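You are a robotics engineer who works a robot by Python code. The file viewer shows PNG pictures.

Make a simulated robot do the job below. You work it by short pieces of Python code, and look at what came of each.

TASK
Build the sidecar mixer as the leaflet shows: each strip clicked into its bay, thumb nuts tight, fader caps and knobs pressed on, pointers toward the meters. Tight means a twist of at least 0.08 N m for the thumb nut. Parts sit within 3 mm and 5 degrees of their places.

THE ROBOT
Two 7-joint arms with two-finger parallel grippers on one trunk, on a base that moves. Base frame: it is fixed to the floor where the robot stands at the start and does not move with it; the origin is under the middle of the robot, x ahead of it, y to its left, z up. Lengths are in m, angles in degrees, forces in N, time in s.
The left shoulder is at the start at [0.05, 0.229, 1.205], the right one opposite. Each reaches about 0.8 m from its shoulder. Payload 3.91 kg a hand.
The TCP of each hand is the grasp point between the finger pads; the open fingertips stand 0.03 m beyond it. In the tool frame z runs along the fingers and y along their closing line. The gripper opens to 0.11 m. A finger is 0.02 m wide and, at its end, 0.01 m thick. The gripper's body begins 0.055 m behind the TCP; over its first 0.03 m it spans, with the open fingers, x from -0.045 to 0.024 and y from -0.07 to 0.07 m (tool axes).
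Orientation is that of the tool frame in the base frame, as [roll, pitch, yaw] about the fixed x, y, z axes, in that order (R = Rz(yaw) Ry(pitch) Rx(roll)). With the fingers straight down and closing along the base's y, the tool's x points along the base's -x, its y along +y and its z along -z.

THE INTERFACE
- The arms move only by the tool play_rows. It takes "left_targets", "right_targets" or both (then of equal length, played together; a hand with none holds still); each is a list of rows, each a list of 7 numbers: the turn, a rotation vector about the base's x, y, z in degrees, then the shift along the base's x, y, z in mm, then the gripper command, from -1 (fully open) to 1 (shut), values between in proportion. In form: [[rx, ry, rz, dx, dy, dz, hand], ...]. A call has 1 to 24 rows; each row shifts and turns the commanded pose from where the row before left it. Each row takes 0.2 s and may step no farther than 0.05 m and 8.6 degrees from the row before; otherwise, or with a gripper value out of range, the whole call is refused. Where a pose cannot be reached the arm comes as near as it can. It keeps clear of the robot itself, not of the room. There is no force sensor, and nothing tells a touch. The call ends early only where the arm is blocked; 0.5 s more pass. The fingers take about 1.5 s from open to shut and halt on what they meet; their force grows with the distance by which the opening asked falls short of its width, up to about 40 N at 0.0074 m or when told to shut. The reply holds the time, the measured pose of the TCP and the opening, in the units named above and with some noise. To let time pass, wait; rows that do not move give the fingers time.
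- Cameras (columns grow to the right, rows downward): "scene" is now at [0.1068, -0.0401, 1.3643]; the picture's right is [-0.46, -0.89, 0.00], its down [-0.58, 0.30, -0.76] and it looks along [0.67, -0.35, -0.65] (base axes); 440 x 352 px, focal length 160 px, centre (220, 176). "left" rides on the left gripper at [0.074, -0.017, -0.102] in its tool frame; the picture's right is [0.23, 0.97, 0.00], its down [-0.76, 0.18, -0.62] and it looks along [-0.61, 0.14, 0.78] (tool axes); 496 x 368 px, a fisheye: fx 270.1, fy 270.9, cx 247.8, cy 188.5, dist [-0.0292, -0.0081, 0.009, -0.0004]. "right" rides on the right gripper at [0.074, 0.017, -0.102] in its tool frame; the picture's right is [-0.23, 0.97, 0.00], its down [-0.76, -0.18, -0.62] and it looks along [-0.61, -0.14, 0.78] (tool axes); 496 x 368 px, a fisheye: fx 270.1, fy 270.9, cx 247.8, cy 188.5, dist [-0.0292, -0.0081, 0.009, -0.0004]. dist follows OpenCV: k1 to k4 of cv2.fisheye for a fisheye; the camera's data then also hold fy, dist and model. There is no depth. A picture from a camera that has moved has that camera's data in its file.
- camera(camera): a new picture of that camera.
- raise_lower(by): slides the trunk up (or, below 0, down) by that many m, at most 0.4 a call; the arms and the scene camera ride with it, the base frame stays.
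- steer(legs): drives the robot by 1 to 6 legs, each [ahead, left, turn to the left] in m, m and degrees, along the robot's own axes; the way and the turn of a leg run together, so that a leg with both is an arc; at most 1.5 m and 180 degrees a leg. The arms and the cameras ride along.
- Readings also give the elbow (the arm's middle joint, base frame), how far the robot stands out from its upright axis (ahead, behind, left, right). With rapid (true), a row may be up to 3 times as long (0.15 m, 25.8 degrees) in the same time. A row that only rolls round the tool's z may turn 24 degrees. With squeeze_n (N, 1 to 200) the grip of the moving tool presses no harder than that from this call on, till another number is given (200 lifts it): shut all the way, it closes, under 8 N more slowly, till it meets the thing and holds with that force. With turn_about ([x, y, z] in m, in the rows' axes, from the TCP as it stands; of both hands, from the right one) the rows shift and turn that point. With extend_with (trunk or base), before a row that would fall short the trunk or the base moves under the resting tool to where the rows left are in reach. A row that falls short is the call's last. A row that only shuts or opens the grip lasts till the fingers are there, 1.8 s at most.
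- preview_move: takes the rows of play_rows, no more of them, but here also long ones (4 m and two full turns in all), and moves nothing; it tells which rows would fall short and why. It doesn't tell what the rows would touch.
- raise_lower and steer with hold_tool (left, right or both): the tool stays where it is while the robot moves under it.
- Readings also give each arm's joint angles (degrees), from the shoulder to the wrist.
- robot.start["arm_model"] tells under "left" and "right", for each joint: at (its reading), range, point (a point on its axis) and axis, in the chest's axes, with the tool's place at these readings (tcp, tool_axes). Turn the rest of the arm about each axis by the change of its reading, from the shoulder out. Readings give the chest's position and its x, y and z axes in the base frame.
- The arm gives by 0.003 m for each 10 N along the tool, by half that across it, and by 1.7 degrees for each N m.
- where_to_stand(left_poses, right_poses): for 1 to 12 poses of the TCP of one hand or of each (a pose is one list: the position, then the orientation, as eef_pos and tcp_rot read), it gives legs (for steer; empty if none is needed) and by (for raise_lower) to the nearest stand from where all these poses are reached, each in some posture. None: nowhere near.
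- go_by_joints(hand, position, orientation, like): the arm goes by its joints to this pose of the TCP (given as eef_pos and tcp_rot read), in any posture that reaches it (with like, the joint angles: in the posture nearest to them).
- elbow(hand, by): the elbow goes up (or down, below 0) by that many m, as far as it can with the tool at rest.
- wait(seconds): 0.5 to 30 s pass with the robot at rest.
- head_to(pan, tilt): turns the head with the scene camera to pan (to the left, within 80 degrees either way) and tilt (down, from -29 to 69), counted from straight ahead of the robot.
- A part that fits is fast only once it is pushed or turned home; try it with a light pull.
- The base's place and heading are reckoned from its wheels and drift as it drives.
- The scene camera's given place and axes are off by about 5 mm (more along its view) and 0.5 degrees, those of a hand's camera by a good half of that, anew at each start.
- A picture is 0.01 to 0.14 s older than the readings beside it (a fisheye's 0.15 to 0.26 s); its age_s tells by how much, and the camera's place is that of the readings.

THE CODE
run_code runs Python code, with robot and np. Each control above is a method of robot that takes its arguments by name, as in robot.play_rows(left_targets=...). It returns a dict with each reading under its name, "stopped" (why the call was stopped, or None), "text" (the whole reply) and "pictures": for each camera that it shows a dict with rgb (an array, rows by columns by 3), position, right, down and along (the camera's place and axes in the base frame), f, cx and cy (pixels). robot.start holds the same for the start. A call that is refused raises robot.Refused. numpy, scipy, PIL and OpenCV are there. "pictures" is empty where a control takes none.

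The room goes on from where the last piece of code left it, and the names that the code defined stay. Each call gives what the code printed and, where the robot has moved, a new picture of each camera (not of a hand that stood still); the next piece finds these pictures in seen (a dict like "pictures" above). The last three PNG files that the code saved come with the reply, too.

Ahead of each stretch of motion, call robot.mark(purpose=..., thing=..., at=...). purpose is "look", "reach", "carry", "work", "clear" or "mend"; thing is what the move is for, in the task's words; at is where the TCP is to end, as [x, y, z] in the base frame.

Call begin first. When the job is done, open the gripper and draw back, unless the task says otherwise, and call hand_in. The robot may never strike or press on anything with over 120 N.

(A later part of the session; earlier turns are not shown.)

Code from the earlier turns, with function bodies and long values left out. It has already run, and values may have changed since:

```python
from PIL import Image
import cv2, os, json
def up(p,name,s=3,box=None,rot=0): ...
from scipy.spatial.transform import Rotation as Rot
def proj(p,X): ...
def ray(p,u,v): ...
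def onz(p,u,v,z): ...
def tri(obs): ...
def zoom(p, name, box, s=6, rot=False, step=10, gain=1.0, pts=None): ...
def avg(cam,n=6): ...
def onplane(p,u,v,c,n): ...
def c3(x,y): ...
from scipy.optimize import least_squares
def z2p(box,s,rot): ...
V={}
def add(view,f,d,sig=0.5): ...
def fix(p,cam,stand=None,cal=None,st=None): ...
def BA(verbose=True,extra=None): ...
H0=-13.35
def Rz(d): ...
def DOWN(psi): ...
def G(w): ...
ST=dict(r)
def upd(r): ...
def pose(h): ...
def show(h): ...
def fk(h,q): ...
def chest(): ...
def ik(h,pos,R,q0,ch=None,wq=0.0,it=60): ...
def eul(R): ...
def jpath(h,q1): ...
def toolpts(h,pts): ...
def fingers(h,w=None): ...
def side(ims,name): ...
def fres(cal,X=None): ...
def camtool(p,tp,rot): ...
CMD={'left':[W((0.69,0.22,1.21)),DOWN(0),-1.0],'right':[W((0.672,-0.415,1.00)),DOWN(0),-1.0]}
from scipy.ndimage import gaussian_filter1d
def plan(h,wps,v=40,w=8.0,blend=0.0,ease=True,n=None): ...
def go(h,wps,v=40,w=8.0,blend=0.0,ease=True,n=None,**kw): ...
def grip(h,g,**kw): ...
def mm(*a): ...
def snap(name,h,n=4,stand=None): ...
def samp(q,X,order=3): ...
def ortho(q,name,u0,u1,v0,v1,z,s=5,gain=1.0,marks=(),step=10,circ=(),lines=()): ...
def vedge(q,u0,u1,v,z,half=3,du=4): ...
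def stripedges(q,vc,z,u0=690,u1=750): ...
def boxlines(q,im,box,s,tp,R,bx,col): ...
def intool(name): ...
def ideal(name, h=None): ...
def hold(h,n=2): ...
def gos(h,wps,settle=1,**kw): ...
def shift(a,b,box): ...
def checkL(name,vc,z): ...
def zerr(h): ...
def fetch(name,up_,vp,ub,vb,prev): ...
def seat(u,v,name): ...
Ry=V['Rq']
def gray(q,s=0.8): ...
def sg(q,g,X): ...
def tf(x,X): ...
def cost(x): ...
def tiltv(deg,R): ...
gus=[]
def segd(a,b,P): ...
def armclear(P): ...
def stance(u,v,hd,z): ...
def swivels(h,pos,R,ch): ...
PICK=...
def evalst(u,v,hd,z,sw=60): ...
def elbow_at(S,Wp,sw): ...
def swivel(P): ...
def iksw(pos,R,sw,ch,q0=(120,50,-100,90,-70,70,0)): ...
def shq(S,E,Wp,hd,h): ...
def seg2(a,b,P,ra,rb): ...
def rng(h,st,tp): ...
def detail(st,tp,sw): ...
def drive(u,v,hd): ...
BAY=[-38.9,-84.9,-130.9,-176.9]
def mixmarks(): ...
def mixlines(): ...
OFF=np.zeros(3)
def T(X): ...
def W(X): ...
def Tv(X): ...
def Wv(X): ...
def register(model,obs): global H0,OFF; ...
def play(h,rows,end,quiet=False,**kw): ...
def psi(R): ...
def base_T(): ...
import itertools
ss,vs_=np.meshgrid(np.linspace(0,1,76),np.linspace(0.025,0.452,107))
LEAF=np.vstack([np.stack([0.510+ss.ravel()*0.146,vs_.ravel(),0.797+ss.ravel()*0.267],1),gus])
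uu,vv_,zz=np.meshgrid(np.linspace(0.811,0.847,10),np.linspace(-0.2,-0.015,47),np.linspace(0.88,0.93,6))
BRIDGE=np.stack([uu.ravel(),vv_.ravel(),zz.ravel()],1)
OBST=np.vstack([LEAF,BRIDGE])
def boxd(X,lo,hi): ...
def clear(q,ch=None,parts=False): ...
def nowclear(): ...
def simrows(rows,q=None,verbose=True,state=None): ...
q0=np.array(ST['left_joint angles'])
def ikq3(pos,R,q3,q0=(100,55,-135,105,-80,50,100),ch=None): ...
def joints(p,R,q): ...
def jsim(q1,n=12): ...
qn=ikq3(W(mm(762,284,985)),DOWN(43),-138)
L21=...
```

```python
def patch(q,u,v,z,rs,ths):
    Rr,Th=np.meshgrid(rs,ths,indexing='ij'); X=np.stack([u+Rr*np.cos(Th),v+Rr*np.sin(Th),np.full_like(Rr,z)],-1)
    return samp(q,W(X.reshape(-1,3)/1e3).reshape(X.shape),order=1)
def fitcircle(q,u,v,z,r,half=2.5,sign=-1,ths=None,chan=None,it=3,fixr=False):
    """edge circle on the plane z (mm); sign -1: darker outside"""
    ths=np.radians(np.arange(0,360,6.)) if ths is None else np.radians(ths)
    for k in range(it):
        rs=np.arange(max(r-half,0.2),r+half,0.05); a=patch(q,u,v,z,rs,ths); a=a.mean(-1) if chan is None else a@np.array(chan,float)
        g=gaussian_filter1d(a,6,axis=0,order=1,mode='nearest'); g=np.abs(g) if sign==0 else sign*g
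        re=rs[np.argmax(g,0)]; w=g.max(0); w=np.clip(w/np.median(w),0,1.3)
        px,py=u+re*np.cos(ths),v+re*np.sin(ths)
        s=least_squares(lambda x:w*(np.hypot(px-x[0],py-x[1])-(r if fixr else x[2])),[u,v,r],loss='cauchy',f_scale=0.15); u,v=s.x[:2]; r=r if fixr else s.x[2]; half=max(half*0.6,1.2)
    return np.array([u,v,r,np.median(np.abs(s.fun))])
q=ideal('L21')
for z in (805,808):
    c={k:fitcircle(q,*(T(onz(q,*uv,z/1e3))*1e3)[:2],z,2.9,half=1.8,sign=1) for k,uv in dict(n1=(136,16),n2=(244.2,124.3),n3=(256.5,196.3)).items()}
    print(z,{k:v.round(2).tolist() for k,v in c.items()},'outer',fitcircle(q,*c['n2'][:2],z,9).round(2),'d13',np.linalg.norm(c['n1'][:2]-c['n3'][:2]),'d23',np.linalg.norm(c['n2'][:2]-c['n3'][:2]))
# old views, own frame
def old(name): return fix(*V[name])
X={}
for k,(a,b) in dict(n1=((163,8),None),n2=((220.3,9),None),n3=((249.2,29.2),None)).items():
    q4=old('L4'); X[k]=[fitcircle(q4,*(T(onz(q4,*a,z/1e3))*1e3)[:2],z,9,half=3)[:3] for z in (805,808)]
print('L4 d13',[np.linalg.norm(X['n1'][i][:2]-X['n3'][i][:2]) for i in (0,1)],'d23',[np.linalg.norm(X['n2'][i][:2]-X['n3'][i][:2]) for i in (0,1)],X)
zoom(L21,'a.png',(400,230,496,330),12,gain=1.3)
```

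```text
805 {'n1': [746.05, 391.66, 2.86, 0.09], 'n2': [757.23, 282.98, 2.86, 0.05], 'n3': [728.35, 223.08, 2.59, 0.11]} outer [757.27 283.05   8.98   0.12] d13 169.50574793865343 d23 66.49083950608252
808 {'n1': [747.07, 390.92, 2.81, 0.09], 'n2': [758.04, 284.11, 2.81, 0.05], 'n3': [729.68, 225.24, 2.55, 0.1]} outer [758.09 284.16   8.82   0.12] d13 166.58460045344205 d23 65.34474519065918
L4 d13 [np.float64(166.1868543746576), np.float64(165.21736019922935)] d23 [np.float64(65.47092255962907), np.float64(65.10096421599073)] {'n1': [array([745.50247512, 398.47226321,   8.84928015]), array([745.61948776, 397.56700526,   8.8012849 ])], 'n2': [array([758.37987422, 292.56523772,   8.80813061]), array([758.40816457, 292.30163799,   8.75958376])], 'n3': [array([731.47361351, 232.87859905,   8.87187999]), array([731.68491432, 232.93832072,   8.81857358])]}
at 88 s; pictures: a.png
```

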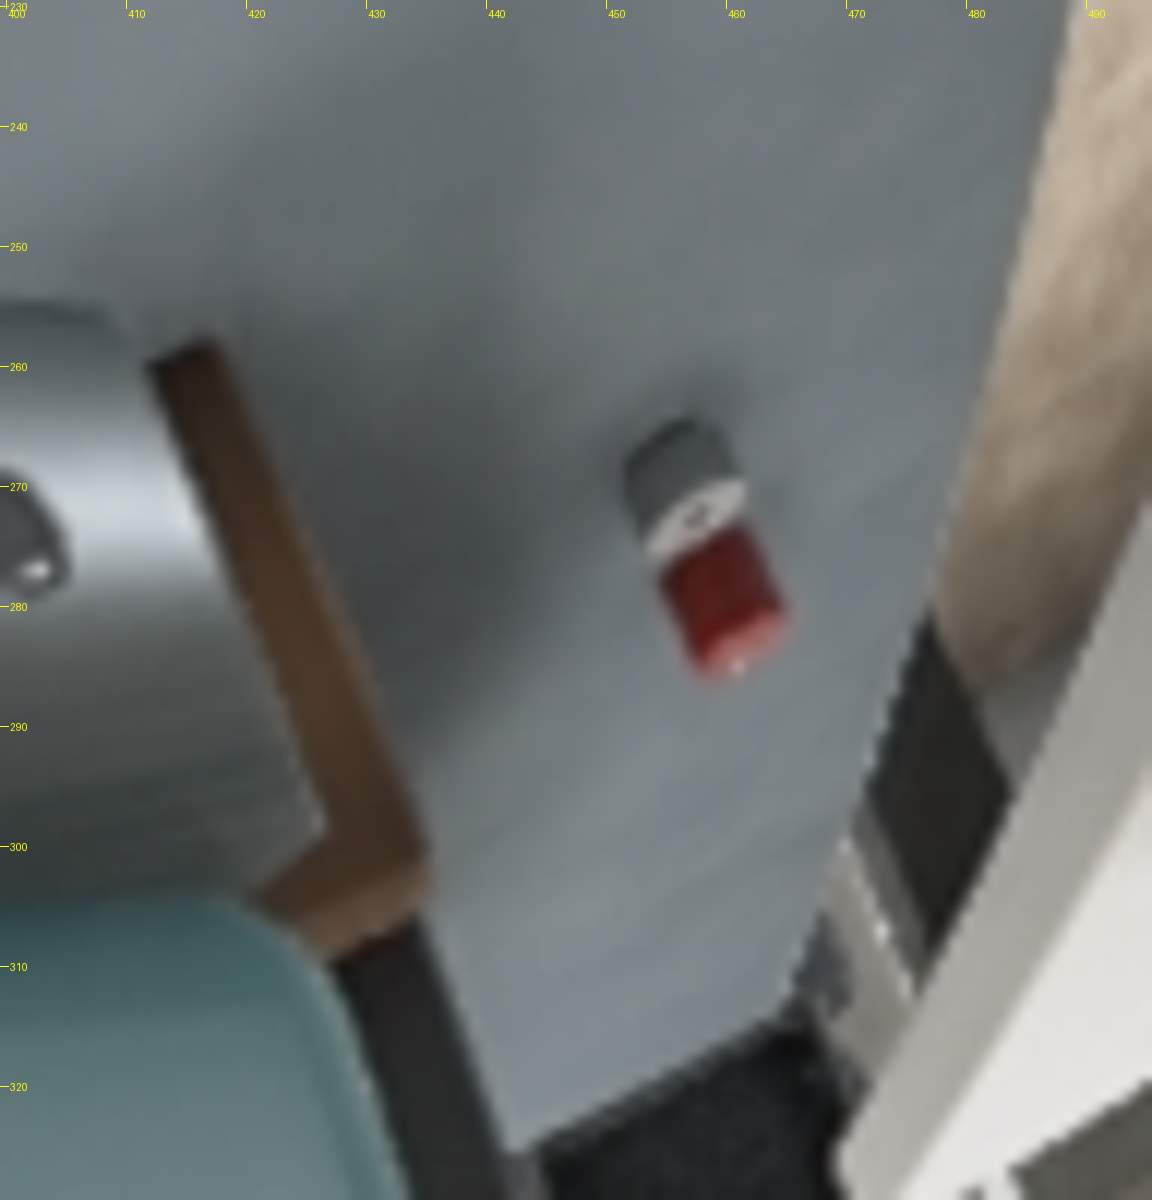

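```python
rows,end=plan('left',[(mm(758.5,284.7,850),None,None),(mm(758.5,284.7,828.5),None,None)],v=[12,8]); o=simrows(rows)
play('left',rows+[[0,0,0,0,0,0,end[2]]]*3,end)
L22=snap('L22','left',5); q=ideal('L22')
for z in (807,809.5,812):
    c=fitcircle(q,758.5,284.7,z,8.8); c3_=fitcircle(q,*(T(onz(q,*proj(q,W(mm(730.3,226.3,809.5))),z/1e3))*1e3)[:2],z,8.7)
    q1=ideal('L21'); d=fitcircle(q1,758.5,284.7,z,8.8); d3=fitcircle(q1,*(T(onz(q1,256.5,196.3,z/1e3))*1e3)[:2],z,8.7)
    print(z,'now',c.round(2),c3_.round(2),'hover',d.round(2),d3.round(2))
side([zoom(L22,'/tmp/t.jpg',(170,60,330,250),5,gain=1.2),ortho(q,None,730,790,254,314,809.5,14,gain=1.2,marks=[(758.5,284.7)],step=5)],'a.png')
```

```text
sim 6 rows: min clear 41 (fore) at row 5; end sw 24 q [92, 73, -130, 113, -106, 56, 123]; max ik err 0.0000
left cmd [758.5 284.7 828.5] psi 43.0 err [1.6 0.9 1.5] rot [-0.  -0.1  0. ] open 0.0357 t 89.9 q [88, 74, -124, 113, -106, 58, 122] sw 22 cl 39
807 now [757.84 281.37   8.89   0.07] [729.82 222.84   8.43   0.03] hover [757.81 283.79   8.87   0.12] [729.29 224.44   8.81   0.11]
809.5 now [758.74 282.7    8.71   0.06] [731.3  225.36   8.23   0.02] hover [758.49 284.73   8.75   0.12] [730.39 226.24   8.69   0.1 ]
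812 now [759.65 284.05   8.54   0.06] [732.75 227.87   8.07   0.02] hover [759.17 285.65   8.61   0.11] [731.48 228.02   8.56   0.11]
at 90 s; pictures: scene, left, a.png
```

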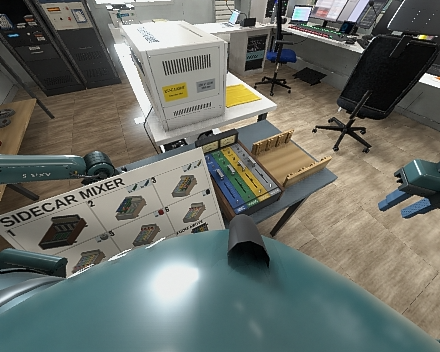

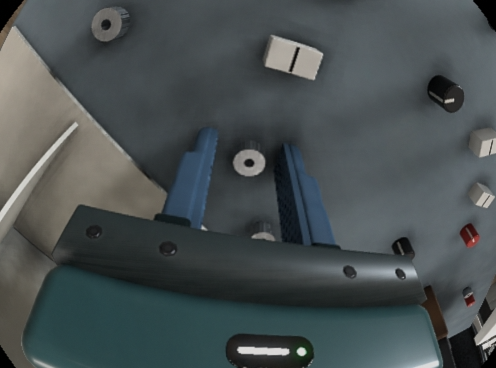

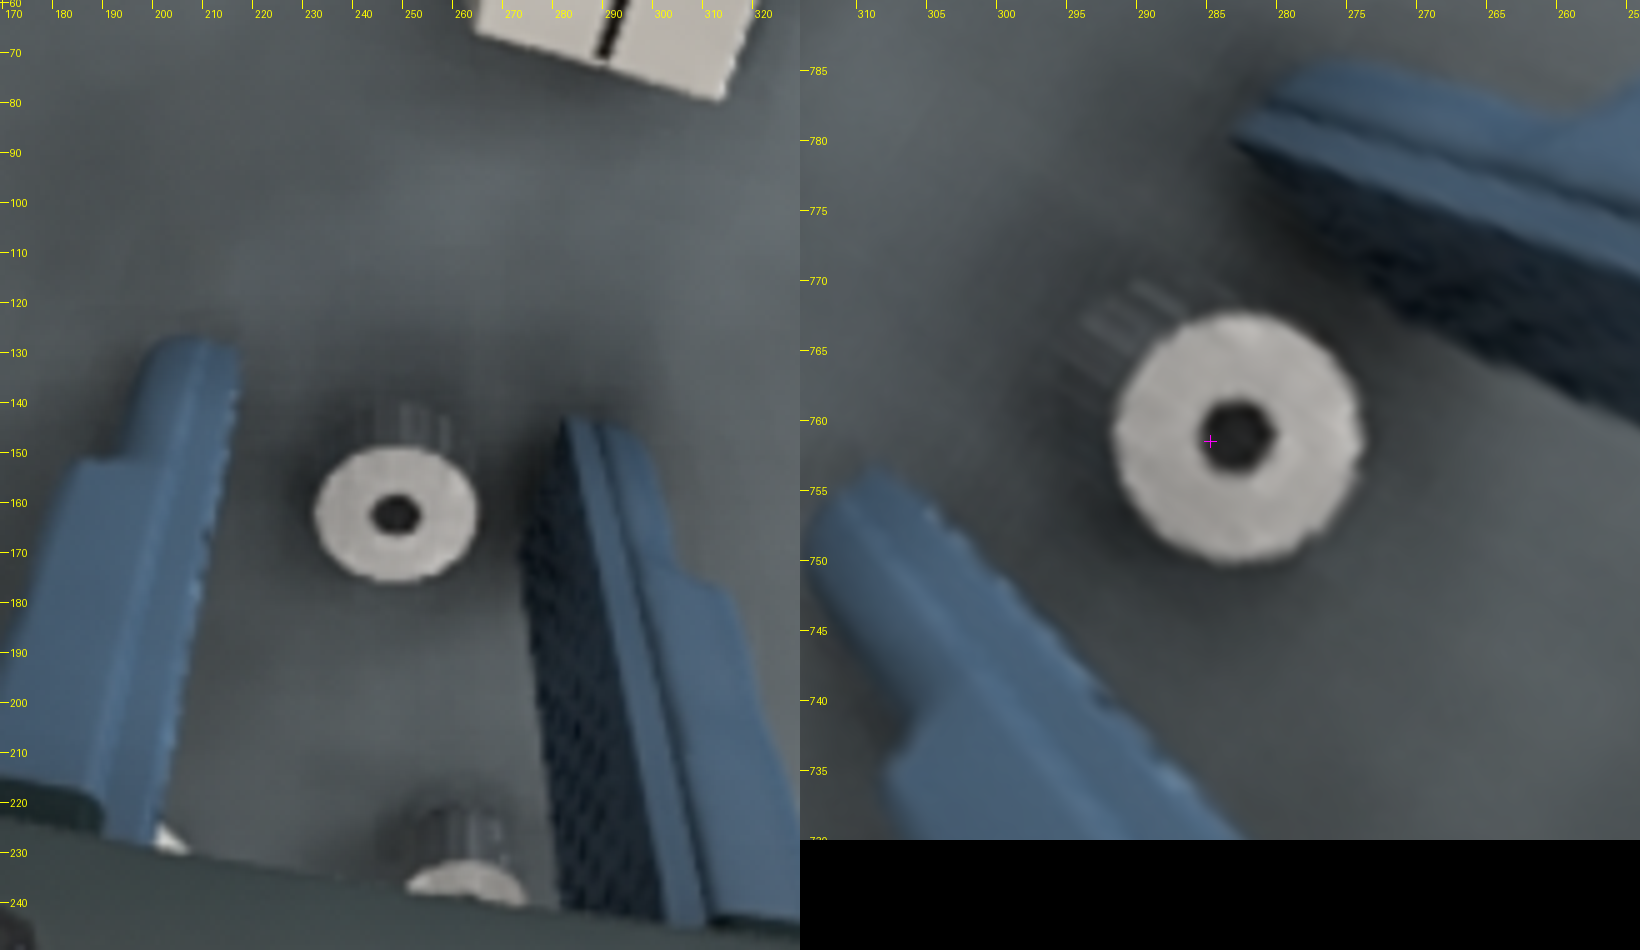

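```python
def bypose(name,tp,R):
    q=intool(name); q['position']=tp+R.apply(q['position'])
    for k in('right','down','along'): q[k]=R.apply(q[k])
    return q
def byread(name): return bypose(name,*V[name][0]['read'])
def bycam(name): return fix(V[name][0],V[name][1])
for nm in ('L21','L22'):
    for lab,fn in (('cmd',ideal),('read',byread),('cam',bycam)):
        q=fn(nm); uv=(136,16) if nm=='L21' else (106,24.5)
        print(nm,lab,(T(q['position'])*1e3).round(1),[fitcircle(q,758.5,284,z,8.8)[:3].round(2).tolist() for z in (808,810)],fitcircle(q,*(T(onz(q,*uv,.809))*1e3)[:2],809,2.8,half=1.8,sign=1)[:3].round(2))
r=upd(robot.wait(seconds=0.5)); show('left'); L23=snap('L23','left',3); print(shift(L22,L23,(220,135,280,190)),shift(L22,L23,(80,0,140,50)),shift(L22,L23,(420,70,470,120)),T(L23['position'])-T(L22['position']))
```

```text
L21 cmd [804.8 348.1 979.5] [[758.08, 284.17, 8.82], [758.64, 284.91, 8.72]] [747.41 390.67   2.8 ]
L21 read [805.3 347.  980.2] [[758.96, 283.33, 8.84], [759.5, 284.07, 8.73]] [748.17 390.13   2.8 ]
L21 cam [806.2 345.3 979.5] [[759.58, 281.41, 8.82], [760.12, 282.16, 8.71]] [748.46 387.9    2.79]
L22 cmd [803.3 348.8 933. ] [[758.2, 281.9, 8.82], [758.92, 282.98, 8.68]] [747.57 388.32   2.82]
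L22 read [804.6 349.8 934.6] [[759.28, 282.04, 8.92], [760.0, 283.11, 8.78]] [748.52 389.72   2.85]
L22 cam [805.1 349.2 933.4] [[760.39, 281.8, 8.84], [761.1, 282.87, 8.7]] [749.25 388.47   2.82]
left T [759.9 285.7 830. ] rot [-180.    -0.1   43. ] open 0.0356 q [88.5, 74.5, -124.1, 112.8, -105.9, 57.9, 121.7] elb [ 691.  526. 1183.] t 90.4 stop None
(array([0.46, 0.03], dtype=float32), 0.997) (array([ 0.5 , -0.08], dtype=float32), 0.994) (array([0.32, 0.35], dtype=float32), 0.978) [-0.00002504  0.00009681  0.0001    ]
at 90 s; pictures: scene
```

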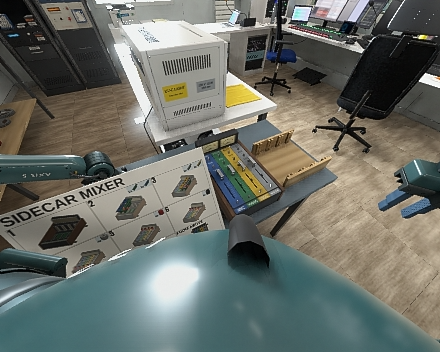

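```python
def nudge(du,dv,dz=0,settle=3,g=None,dpsi=0,**kw):
    p=T(CMD['left'][0])+mm(du,dv,dz); R=Rz(dpsi)*CMD['left'][1]
    return gos('left',[(p,R,g)],v=5,w=8,settle=settle,ease=False,**kw)
nudge(0.2,-1.8)
L24=snap('L24','left',4); print(fitcircle(ideal('L24'),758.5,283,809.5,8.8).round(2))
robot.mark(purpose='carry',thing='thumb nut',at=W(mm(556,-85,912)).tolist())
grip('left',1.0,squeeze_n=25)
L25=snap('L25','left',4); print(fitcircle(ideal('L25'),758.5,283,809.5,8.8).round(2))
side([zoom(L24,'/tmp/t.jpg',(190,100,310,240),6,gain=1.2),zoom(L25,'/tmp/t.jpg',(190,100,310,240),6,gain=1.2)],'a.png')
```

```text
left cmd [758.7 282.9 828.5] psi 43.0 err [0.7 0.2 0.8] rot [ 0.1 -0.1  0. ] open 0.0356 t 91.3 q [88, 74, -124, 113, -106, 58, 122] sw 22 cl 40
[759.04 283.55   8.68   0.05]
left cmd [758.7 282.9 828.5] psi 43.0 err [0.6 0.1 0.8] rot [ 0.1 -0.1  0. ] open 0.016 t 92.6 q [88, 74, -124, 113, -106, 58, 122] sw 22 cl 39
[759.49 283.12   8.64   0.1 ]
at 93 s; pictures: scene, left, a.png
```

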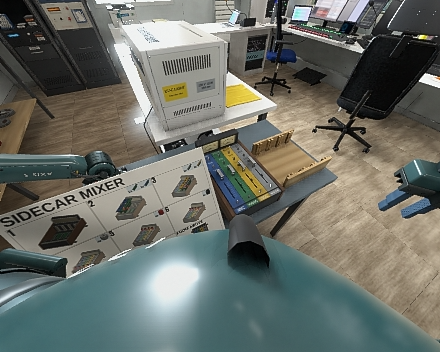

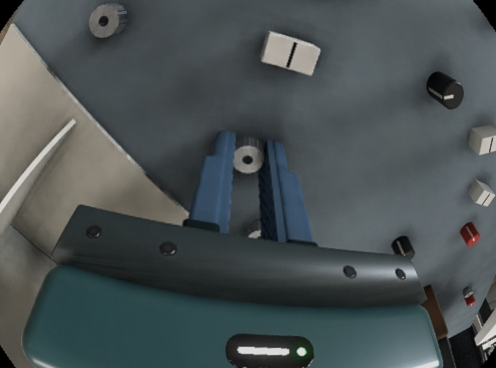

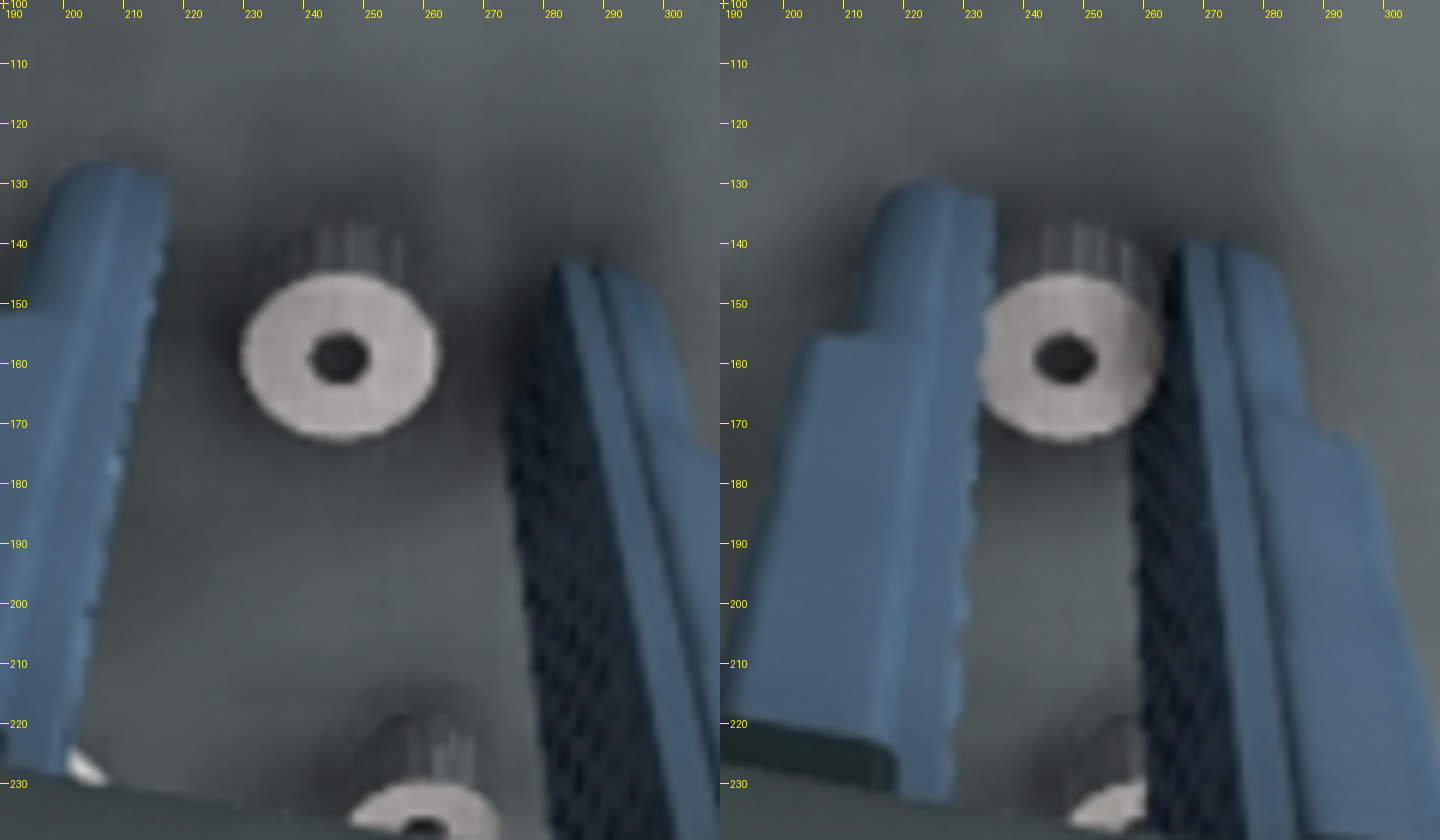

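```python
def safe(wps,settle=3,need=15,**kw):
    pk={k:kw.pop(k) for k in list(kw) if k in('v','w','blend','ease','n')}
    rows,end=plan('left',wps,**pk); o=simrows(rows)
    if min(x[0] for x in o)<need or max(x[3] for x in o)>1e-3: print([(round(x[0]),x[1]) for x in o]); raise RuntimeError('not safe')
    for i in range(0,min(len(rows),24),24):
        t=robot.preview_move(left_targets=rows[:24])['text']
        if 'every row is in reach' not in t: print(t); raise RuntimeError('short')
    return play('left',rows+[[0,0,0,0,0,0,end[2]]]*settle,end,**kw)
safe([(mm(760,280,880),None,None),(mm(765,200,950),None,None),(mm(745,-20,965),None,None),(mm(680,-100,965),None,None),(mm(580,-95,960),None,None),(mm(556.2,-84.9,945),None,None)],v=[22,40,45,40,40,20],blend=0.6)
L26=snap('L26','left',6)
zoom(L26,'a.png',(0,0,496,250),3,gain=1.3,step=20)
ortho(byread('L26'),'b.png',510,700,-205,0,872,6,gain=1.3,marks=mixmarks())
```

```text
sim 18 rows: min clear 23 (cam) at row 15; end sw 16 q [95, 4, -107, 93, -85, 73, 166]; max ik err 0.0000
left cmd [556.2 -84.9 945. ] psi 43.0 err [-0.5  0.4  1.3] rot [ 0.1 -0.1 -0.1] open 0.016 t 96.9 q [94, 4, -107, 92, -87, 73, 165] sw 15 cl 29
at 97 s; pictures: scene, left, a.png, b.png
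```

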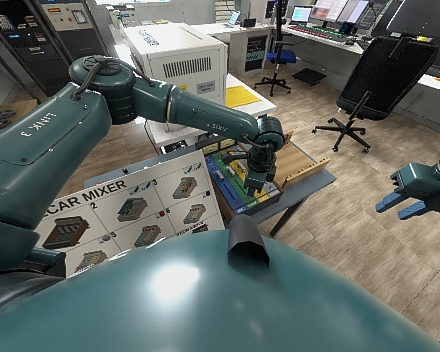

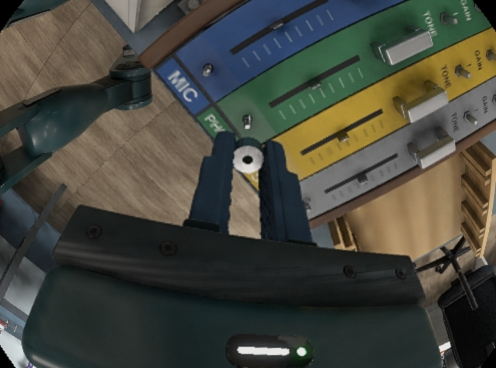

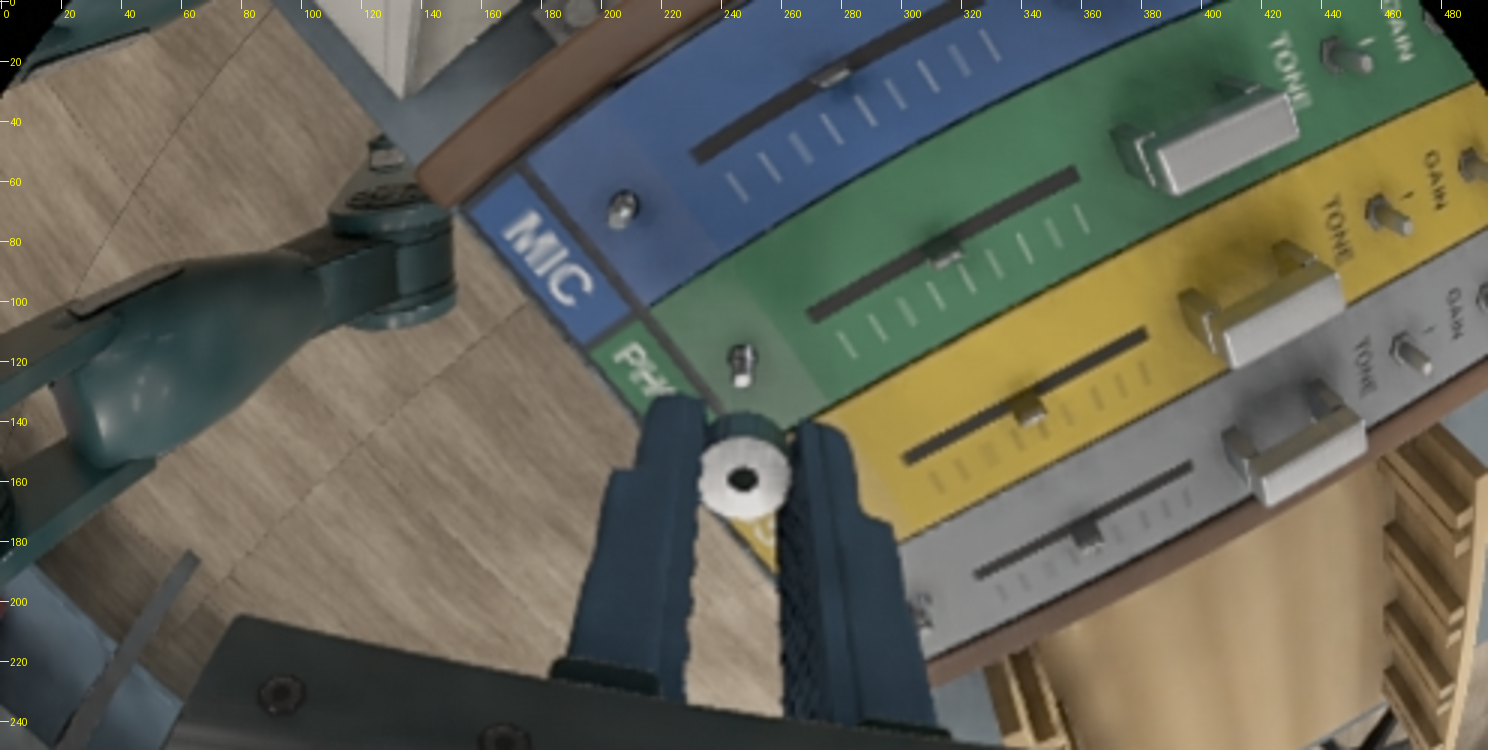

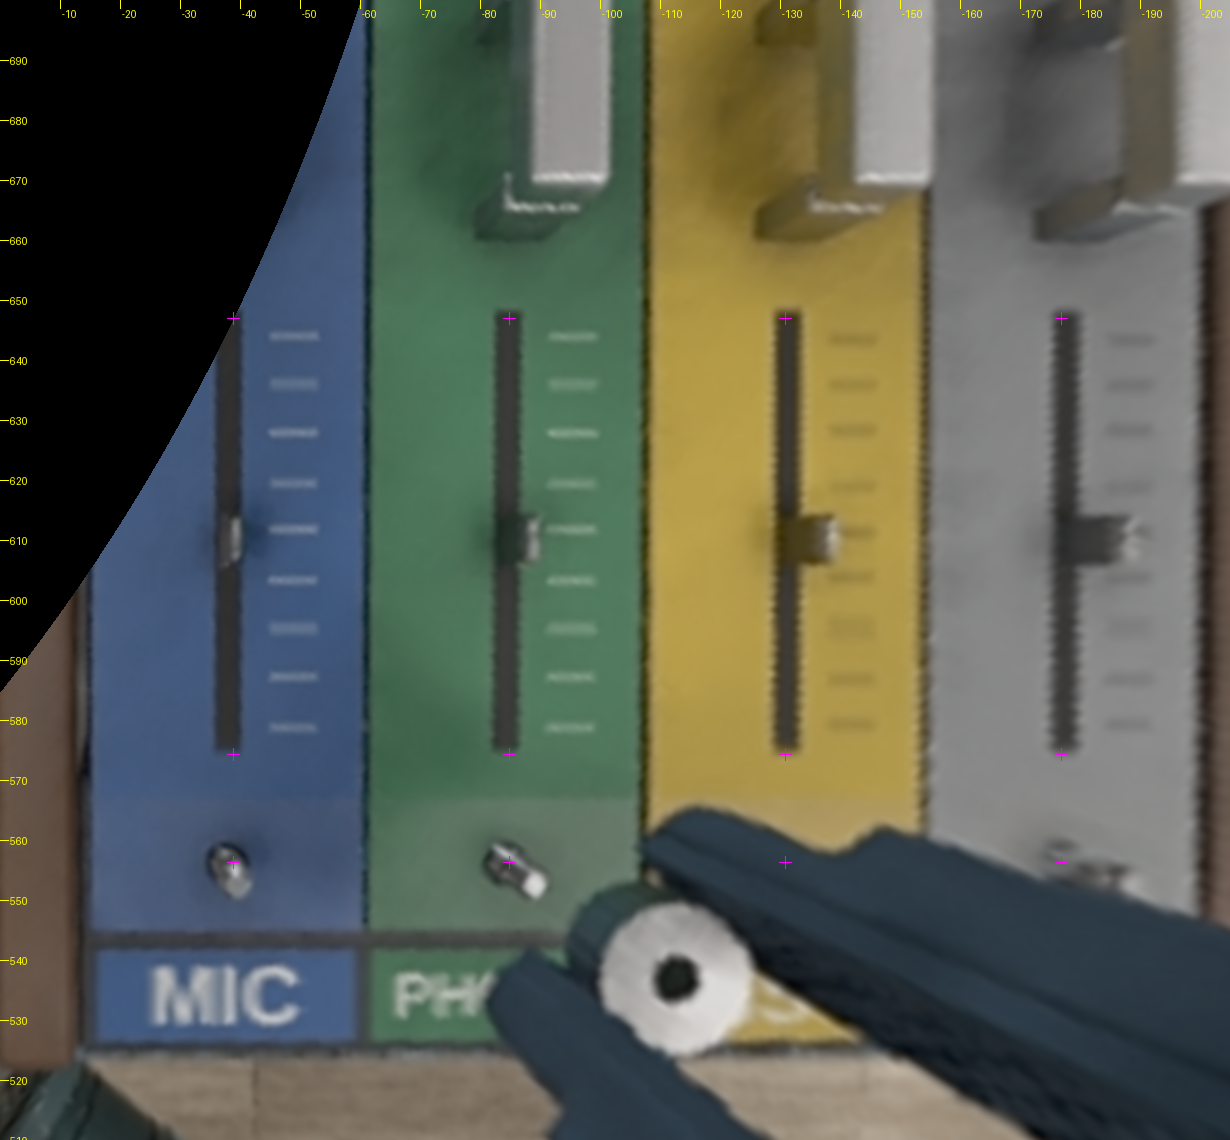

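```python
ZP=872.0; PS=5
def gridimg(q,uc,vc,hu,hv,z=ZP,order=1):
    us=uc+hu-np.arange(int(2*hu*PS)+1)/PS; vs=vc+hv-np.arange(int(2*hv*PS)+1)/PS
    U,Vv=np.meshgrid(us,vs,indexing='ij'); X=W(np.stack([U,Vv,np.full_like(U,z)],-1).reshape(-1,3)/1e3).reshape(*U.shape,3)
    uv=proj(q,X)
    if 'gray' not in q: q['gray']=np.asarray(q['rgb'],np.float32).mean(2).astype(np.float32)
    return cv2.remap(q['gray'],uv[...,0].astype(np.float32),uv[...,1].astype(np.float32),cv2.INTER_CUBIC,borderMode=cv2.BORDER_REPLICATE),uv
def hp(a): return (cv2.GaussianBlur(a,(0,0),1.5)-cv2.GaussianBlur(a,(0,0),14)).astype(np.float32)
# text templates from the close picture of the green strip (tool-fixed view at the pick)
_H,_O=H0,OFF.copy(); H0,OFF=-13.35,np.zeros(3)
qg=ideal('R12'); cen=-470.85
TPL={}
for nm,u,hu,hv in (('TONE',704,5.5,12.5),('tickT',733.5,5,3.5)):
    TPL[nm]=(hp(gridimg(qg,u,cen,hu+4,hv+4)[0])[20:-20,20:-20],hu,hv)
qg=ideal('Rk2'); qg=bycam('R4'); 
TPL['GAIN']=(hp(gridimg(qg,747.5,-408.5,5.5+4,12.5+4)[0])[20:-20,20:-20],5.5,12.5)
H0,OFF=_H,_O
TPL['tickG']=TPL['tickT']
def slot_tpl(sgn):
    us=9-np.arange(91)/PS; vs=9-np.arange(91)/PS; U,Vv=np.meshgrid(us,vs,indexing='ij')
    a=100-60*np.clip((2.05-np.abs(Vv))*PS+.5,0,1)*np.clip(sgn*U*PS+.5,0,1); return hp(cv2.GaussianBlur(a.astype(np.float32),(0,0),1.5))[20:-20,20:-20],5,5
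TPL['SF']=slot_tpl(1); TPL['SR']=slot_tpl(-1)
FEAT={'SF':[574.7,0.],'SR':[647.2,0.],'TONE':[713.3,0.],'tickT':[743,0.],'GAIN':[756.7,0.],'tickG':[787,0.]}
EXTRA=[]   # raised things put on later: (lo,hi) boxes in mm
def boxes():
    B=list(EXTRA)
    for v in BAY: B+=[((657,v-6.5,872),(696,v+6.5,898)),((605,v-1.5,872),(615,v+1.5,886)),((725,v-5,872),(735,v+5,875)),((727,v-3,872),(733,v+3,886)),((769,v-5,872),(779,v+5,875)),((771,v-3,872),(777,v+3,886))]
    B+=[((811,-200,872),(847,-15,929)),((520,-15,800),(850,-2,879)),((520,-215,800),(850,-201,879))]
    return np.array(B,float)
def hits(o,X,B):
    d=X-o; d=np.where(np.abs(d)<1e-9,1e-9,d); t0=(B[None,:,0]-o)/d[:,None]; t1=(B[None,:,1]-o)/d[:,None]
    a=np.minimum(t0,t1).max(2); b=np.maximum(t0,t1).min(2); return ((a<b)&(a<0.998)&(b>0)).any()
def handmask(name):
    p,h,s=V[name]; q=intool(name); m=np.zeros((368,496),np.uint8); w=p['open']/2
    for bx in ([(-.011,.011),(w-.001,w+.011),(.005,.031)],[(-.011,.011),(w-.001,w+.017),(-.055,.008)],[(-.011,.011),(-w-.011,-w+.001),(.005,.031)],[(-.011,.011),(-w-.017,-w+.001),(-.055,.008)],[(-.012,.012),(-w,w),(.008,.034)] if w<0.0125 else None):
        if bx: cv2.fillConvexPoly(m,cv2.convexHull(proj(q,np.array(list(itertools.product(*bx)))).astype(np.int32)),1)
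    poly=np.array([(0,368),(20,300),(50,240),(76,202),(250,230),(424,250),(450,320),(470,368)]); 
    if h=='right': poly[:,0]=496-poly[:,0]
    cv2.fillPoly(m,[poly],1); yy,xx=np.mgrid[:368,:496]; m[np.hypot(xx-248,yy-186)>285]=1; m[:2]=1; m[:,:2]=1; m[:,-2:]=1; m[-2:]=1
    return m
def match(q,m,u,v,t,sr,signs):
    tp,hu,hv=TPL[t]
    C=np.array([(u+a*hu*.9,v+b*hv*.9,ZP) for a in(-1,0,1) for b in(-1,-.5,0,.5,1)]); uv=proj(q,W(C/1e3)).round().astype(int)
    if (uv<0).any() or (uv[:,0]>495).any() or (uv[:,1]>367).any() or m[uv[:,1],uv[:,0]].any(): return None
    if hits(T(q['position'])*1e3,C,boxes()): return None
    a=hp(gridimg(q,u,v,hu+sr+3,hv+sr+3)[0])[15:-15,15:-15]; c=cv2.matchTemplate(a,tp,cv2.TM_CCOEFF_NORMED)*signs
    i,j=np.unravel_index(np.argmax(c),c.shape)
    if i in(0,c.shape[0]-1) or j in(0,c.shape[1]-1) or c[i,j]<0.6: return None
    di=.5*(c[i-1,j]-c[i+1,j])/(c[i-1,j]-2*c[i,j]+c[i+1,j]); dj=.5*(c[i,j-1]-c[i,j+1])/(c[i,j-1]-2*c[i,j]+c[i,j+1])
    return u+sr-(i+di)/PS,v+sr-(j+dj)/PS,c[i,j]
def locate(name,verbose=True,sr=5,start=None):
    p=V[name][0]; tp0,R0=start or p['read']; Rc=R0; m=handmask(name); x=np.zeros(6)
    def cam(x): return bypose(name,tp0+x[:3]/1e3,Rot.from_rotvec(np.radians(x[3:]))*R0)
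    for s_ in (sr,2):
        q=cam(x); O=[]
        for i,v in enumerate(BAY):
            for t,(u,dv) in FEAT.items():
                r=match(q,m,u,v+dv,t,s_,1 if (t[0]=='S' or i<2) else -1)
                if r: O.append((t,i,proj(q,W(mm(r[0],r[1],ZP))),r[2]))
        X=W(np.array([(FEAT[t][0],BAY[i]+FEAT[t][1],ZP) for t,i,_,_ in O])/1e3); uv=np.array([o[2] for o in O])
        s=least_squares(lambda x:np.r_[((proj(cam(x),X)-uv)/0.25).ravel(),x[:3]/5,x[3:]/[.15,.15,.5]],x,loss='soft_l1'); x=s.x
    e=proj(cam(x),X)-uv; tp=tp0+x[:3]/1e3; R=Rot.from_rotvec(np.radians(x[3:]))*R0
    p['loc']=(tp,R); p['obs']=O; p['frame']=(H0,OFF.copy())
    if verbose: print(name,'n',len(O),'rms %.2f'%np.sqrt((e**2).mean()),'tcp',(T(tp)*1e3).round(2),'vs cmd',(Tv(tp-p['cmd'][0])*1e3).round(2),'rot vs cmd',Tv(np.degrees((R*p['cmd'][1].inv()).as_rotvec())).round(2))
    return tp,R
def loc(name): return bypose(name,*V[name][0]['loc'])
locate('L26'); print([(t,i,round(float(c),2)) for t,i,_,c in V['L26'][0]['obs']])
locate('L20',sr=4)
_H,_O=H0,OFF.copy(); H0,OFF=-13.35,np.zeros(3); V['Ry']=Ry
for nm in ('Rpk','Rq','Ry','Rb'): locate(nm)
H0,OFF=_H,_O
side([Image.fromarray(np.clip(128+t[0]*2,0,255).astype(np.uint8)).resize((t[0].shape[1]*3,t[0].shape[0]*3)) for t in TPL.values()],'a.png')
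```

```text
L26 n 11 rms 0.26 tcp [555.76 -85.67 944.16] vs cmd [-0.44 -0.77 -0.84] rot vs cmd [-0.01  0.3  -0.14]
[('SF', 0, 0.98), ('SF', 1, 0.98), ('SR', 1, 0.98), ('SF', 2, 0.98), ('SR', 2, 0.98), ('GAIN', 2, 0.95), ('SF', 3, 0.96), ('SR', 3, 0.97), ('TONE', 3, 0.88), ('tickT', 3, 0.85), ('GAIN', 3, 0.95)]
L20 n 15 rms 0.34 tcp [ 815.45   93.69 1210.2 ] vs cmd [-1.89 -0.08  0.2 ] rot vs cmd [0.02 0.14 0.18]
Rpk n 19 rms 0.30 tcp [ 616.56 -268.83 1018.15] vs cmd [-3.44  1.17 -1.85] rot vs cmd [ 0.37 -0.06 -0.5 ]
Rq n 14 rms 0.41 tcp [ 671.67 -176.8   906.35] vs cmd [-1.93  0.3  -2.15] rot vs cmd [-0.14 -0.71 -0.27]
Ry n 9 rms 0.49 tcp [ 676.17 -130.87  904.93] vs cmd [ 0.47  0.13 -2.57] rot vs cmd [-0.28 -0.2  -0.22]
Rb n 12 rms 0.29 tcp [ 672.97 -176.52  981.2 ] vs cmd [-2.73  0.48  1.2 ] rot vs cmd [-0.4  -0.34 -0.37]
at 97 s; pictures: a.png
```

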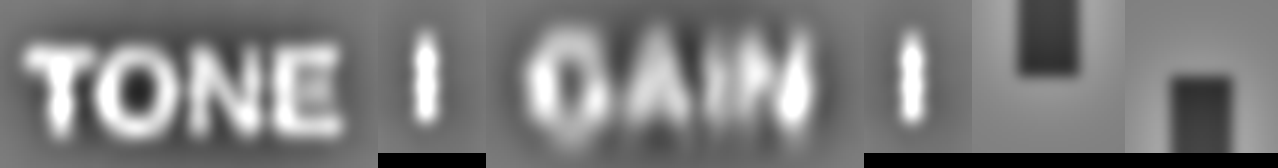

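```python
class frame:
    def __init__(s,name): s.f=V[name][0]['frame']
    def __enter__(s):
        global H0,OFF; s.o=(H0,OFF); H0,OFF=s.f
    def __exit__(s,*a):
        global H0,OFF; H0,OFF=s.o
def mcam(name):
    """camera in mixer coordinates (m)"""
    with frame(name):
        q=loc(name); q['position']=T(q['position'])
        for k in('right','down','along'): q[k]=Tv(q[k])
    return q
def refine(names):
    ts=[t for t in FEAT]; cams=[mcam(n) for n in names]
    def un(x):
        F={t:np.array(FEAT[t])+x[2*i:2*i+2] for i,t in enumerate(ts)}; return F,x[2*len(ts):].reshape(-1,6)
    def res(x):
        F,Pz=un(x); r=[x[0:2]*100,x[3:4]*100]
        for n,q,d in zip(names,cams,Pz):
            q=dict(q); Rr=Rot.from_rotvec(np.radians(d[3:])); q['position']=q['position']+d[:3]/1e3
            for k in('right','down','along'): q[k]=Rr.apply(q[k])
            O=V[n][0]['obs']; X=np.array([(F[t][0],BAY[i]+F[t][1],ZP) for t,i,_,_ in O])/1e3
            r+=[((proj(q,X)-np.array([o[2] for o in O]))/.2).ravel(),d[3:]/[.4,.4,1]]
        return np.concatenate(r)
    s=least_squares(res,np.zeros(2*len(ts)+6*len(names)),loss='soft_l1'); F,Pz=un(s.x)
    for t in ts: FEAT[t]=F[t].round(2).tolist()
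    print(FEAT)
    for n in names:
        with frame(n): locate(n)
refine(['L26','L20','Rpk','Rq','Ry','Rb'])
side([zoom(L26,'/tmp/t.jpg',(190,50,270,140),9,gain=1.3,step=5),zoom(L26,'/tmp/t.jpg',(260,10,380,190),6,gain=1.3)],'a.png')
with frame('Rq'): a=ortho(loc('Rq'),None,715,795,-195,-20,885.3,8,gain=1.3,marks=[(u,v) for v in BAY for u in (730,774)],step=5); a.save('b.png')
with frame('Rpk'): a=ortho(loc('Rpk'),None,545,625,-195,-20,885.3,8,gain=1.3,marks=[(u,v) for v in BAY for u in (556.2,610)],step=5)
b=ortho(loc('L26'),None,545,625,-195,-20,885.3,8,gain=1.3,marks=[(u,v) for v in BAY for u in (556.2,610)],step=5)
o=Image.new('RGB',(a.width,a.height*2)); o.paste(a,(0,0)); o.paste(b,(0,a.height)); o.save('c.png')
```

```text
{'SF': [574.7, 0.0], 'SR': [647.12, -0.0], 'TONE': [714.45, -0.06], 'tickT': [743.76, -0.27], 'GAIN': [757.05, -0.07], 'tickG': [786.55, -0.37]}
L26 n 11 rms 0.13 tcp [555.55 -85.7  944.08] vs cmd [-0.65 -0.8  -0.92] rot vs cmd [-0.01  0.17 -0.07]
L20 n 15 rms 0.29 tcp [ 816.03   93.34 1210.37] vs cmd [-1.3  -0.43  0.37] rot vs cmd [0.04 0.16 0.12]
Rpk n 19 rms 0.10 tcp [ 617.67 -269.1  1019.34] vs cmd [-2.33  0.9  -0.66] rot vs cmd [ 0.24  0.12 -0.43]
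Rq n 14 rms 0.10 tcp [ 672.87 -177.05  905.58] vs cmd [-0.73  0.05 -2.92] rot vs cmd [ 0.15 -0.45 -0.03]
Ry n 9 rms 0.11 tcp [ 677.05 -130.88  904.08] vs cmd [ 1.35  0.12 -3.42] rot vs cmd [-0.08 -0.08 -0.15]
Rb n 12 rms 0.10 tcp [ 674.4  -176.85  979.74] vs cmd [-1.3   0.15 -0.26] rot vs cmd [-0.07 -0.02 -0.21]
at 97 s; pictures: a.png, b.png, c.png
```

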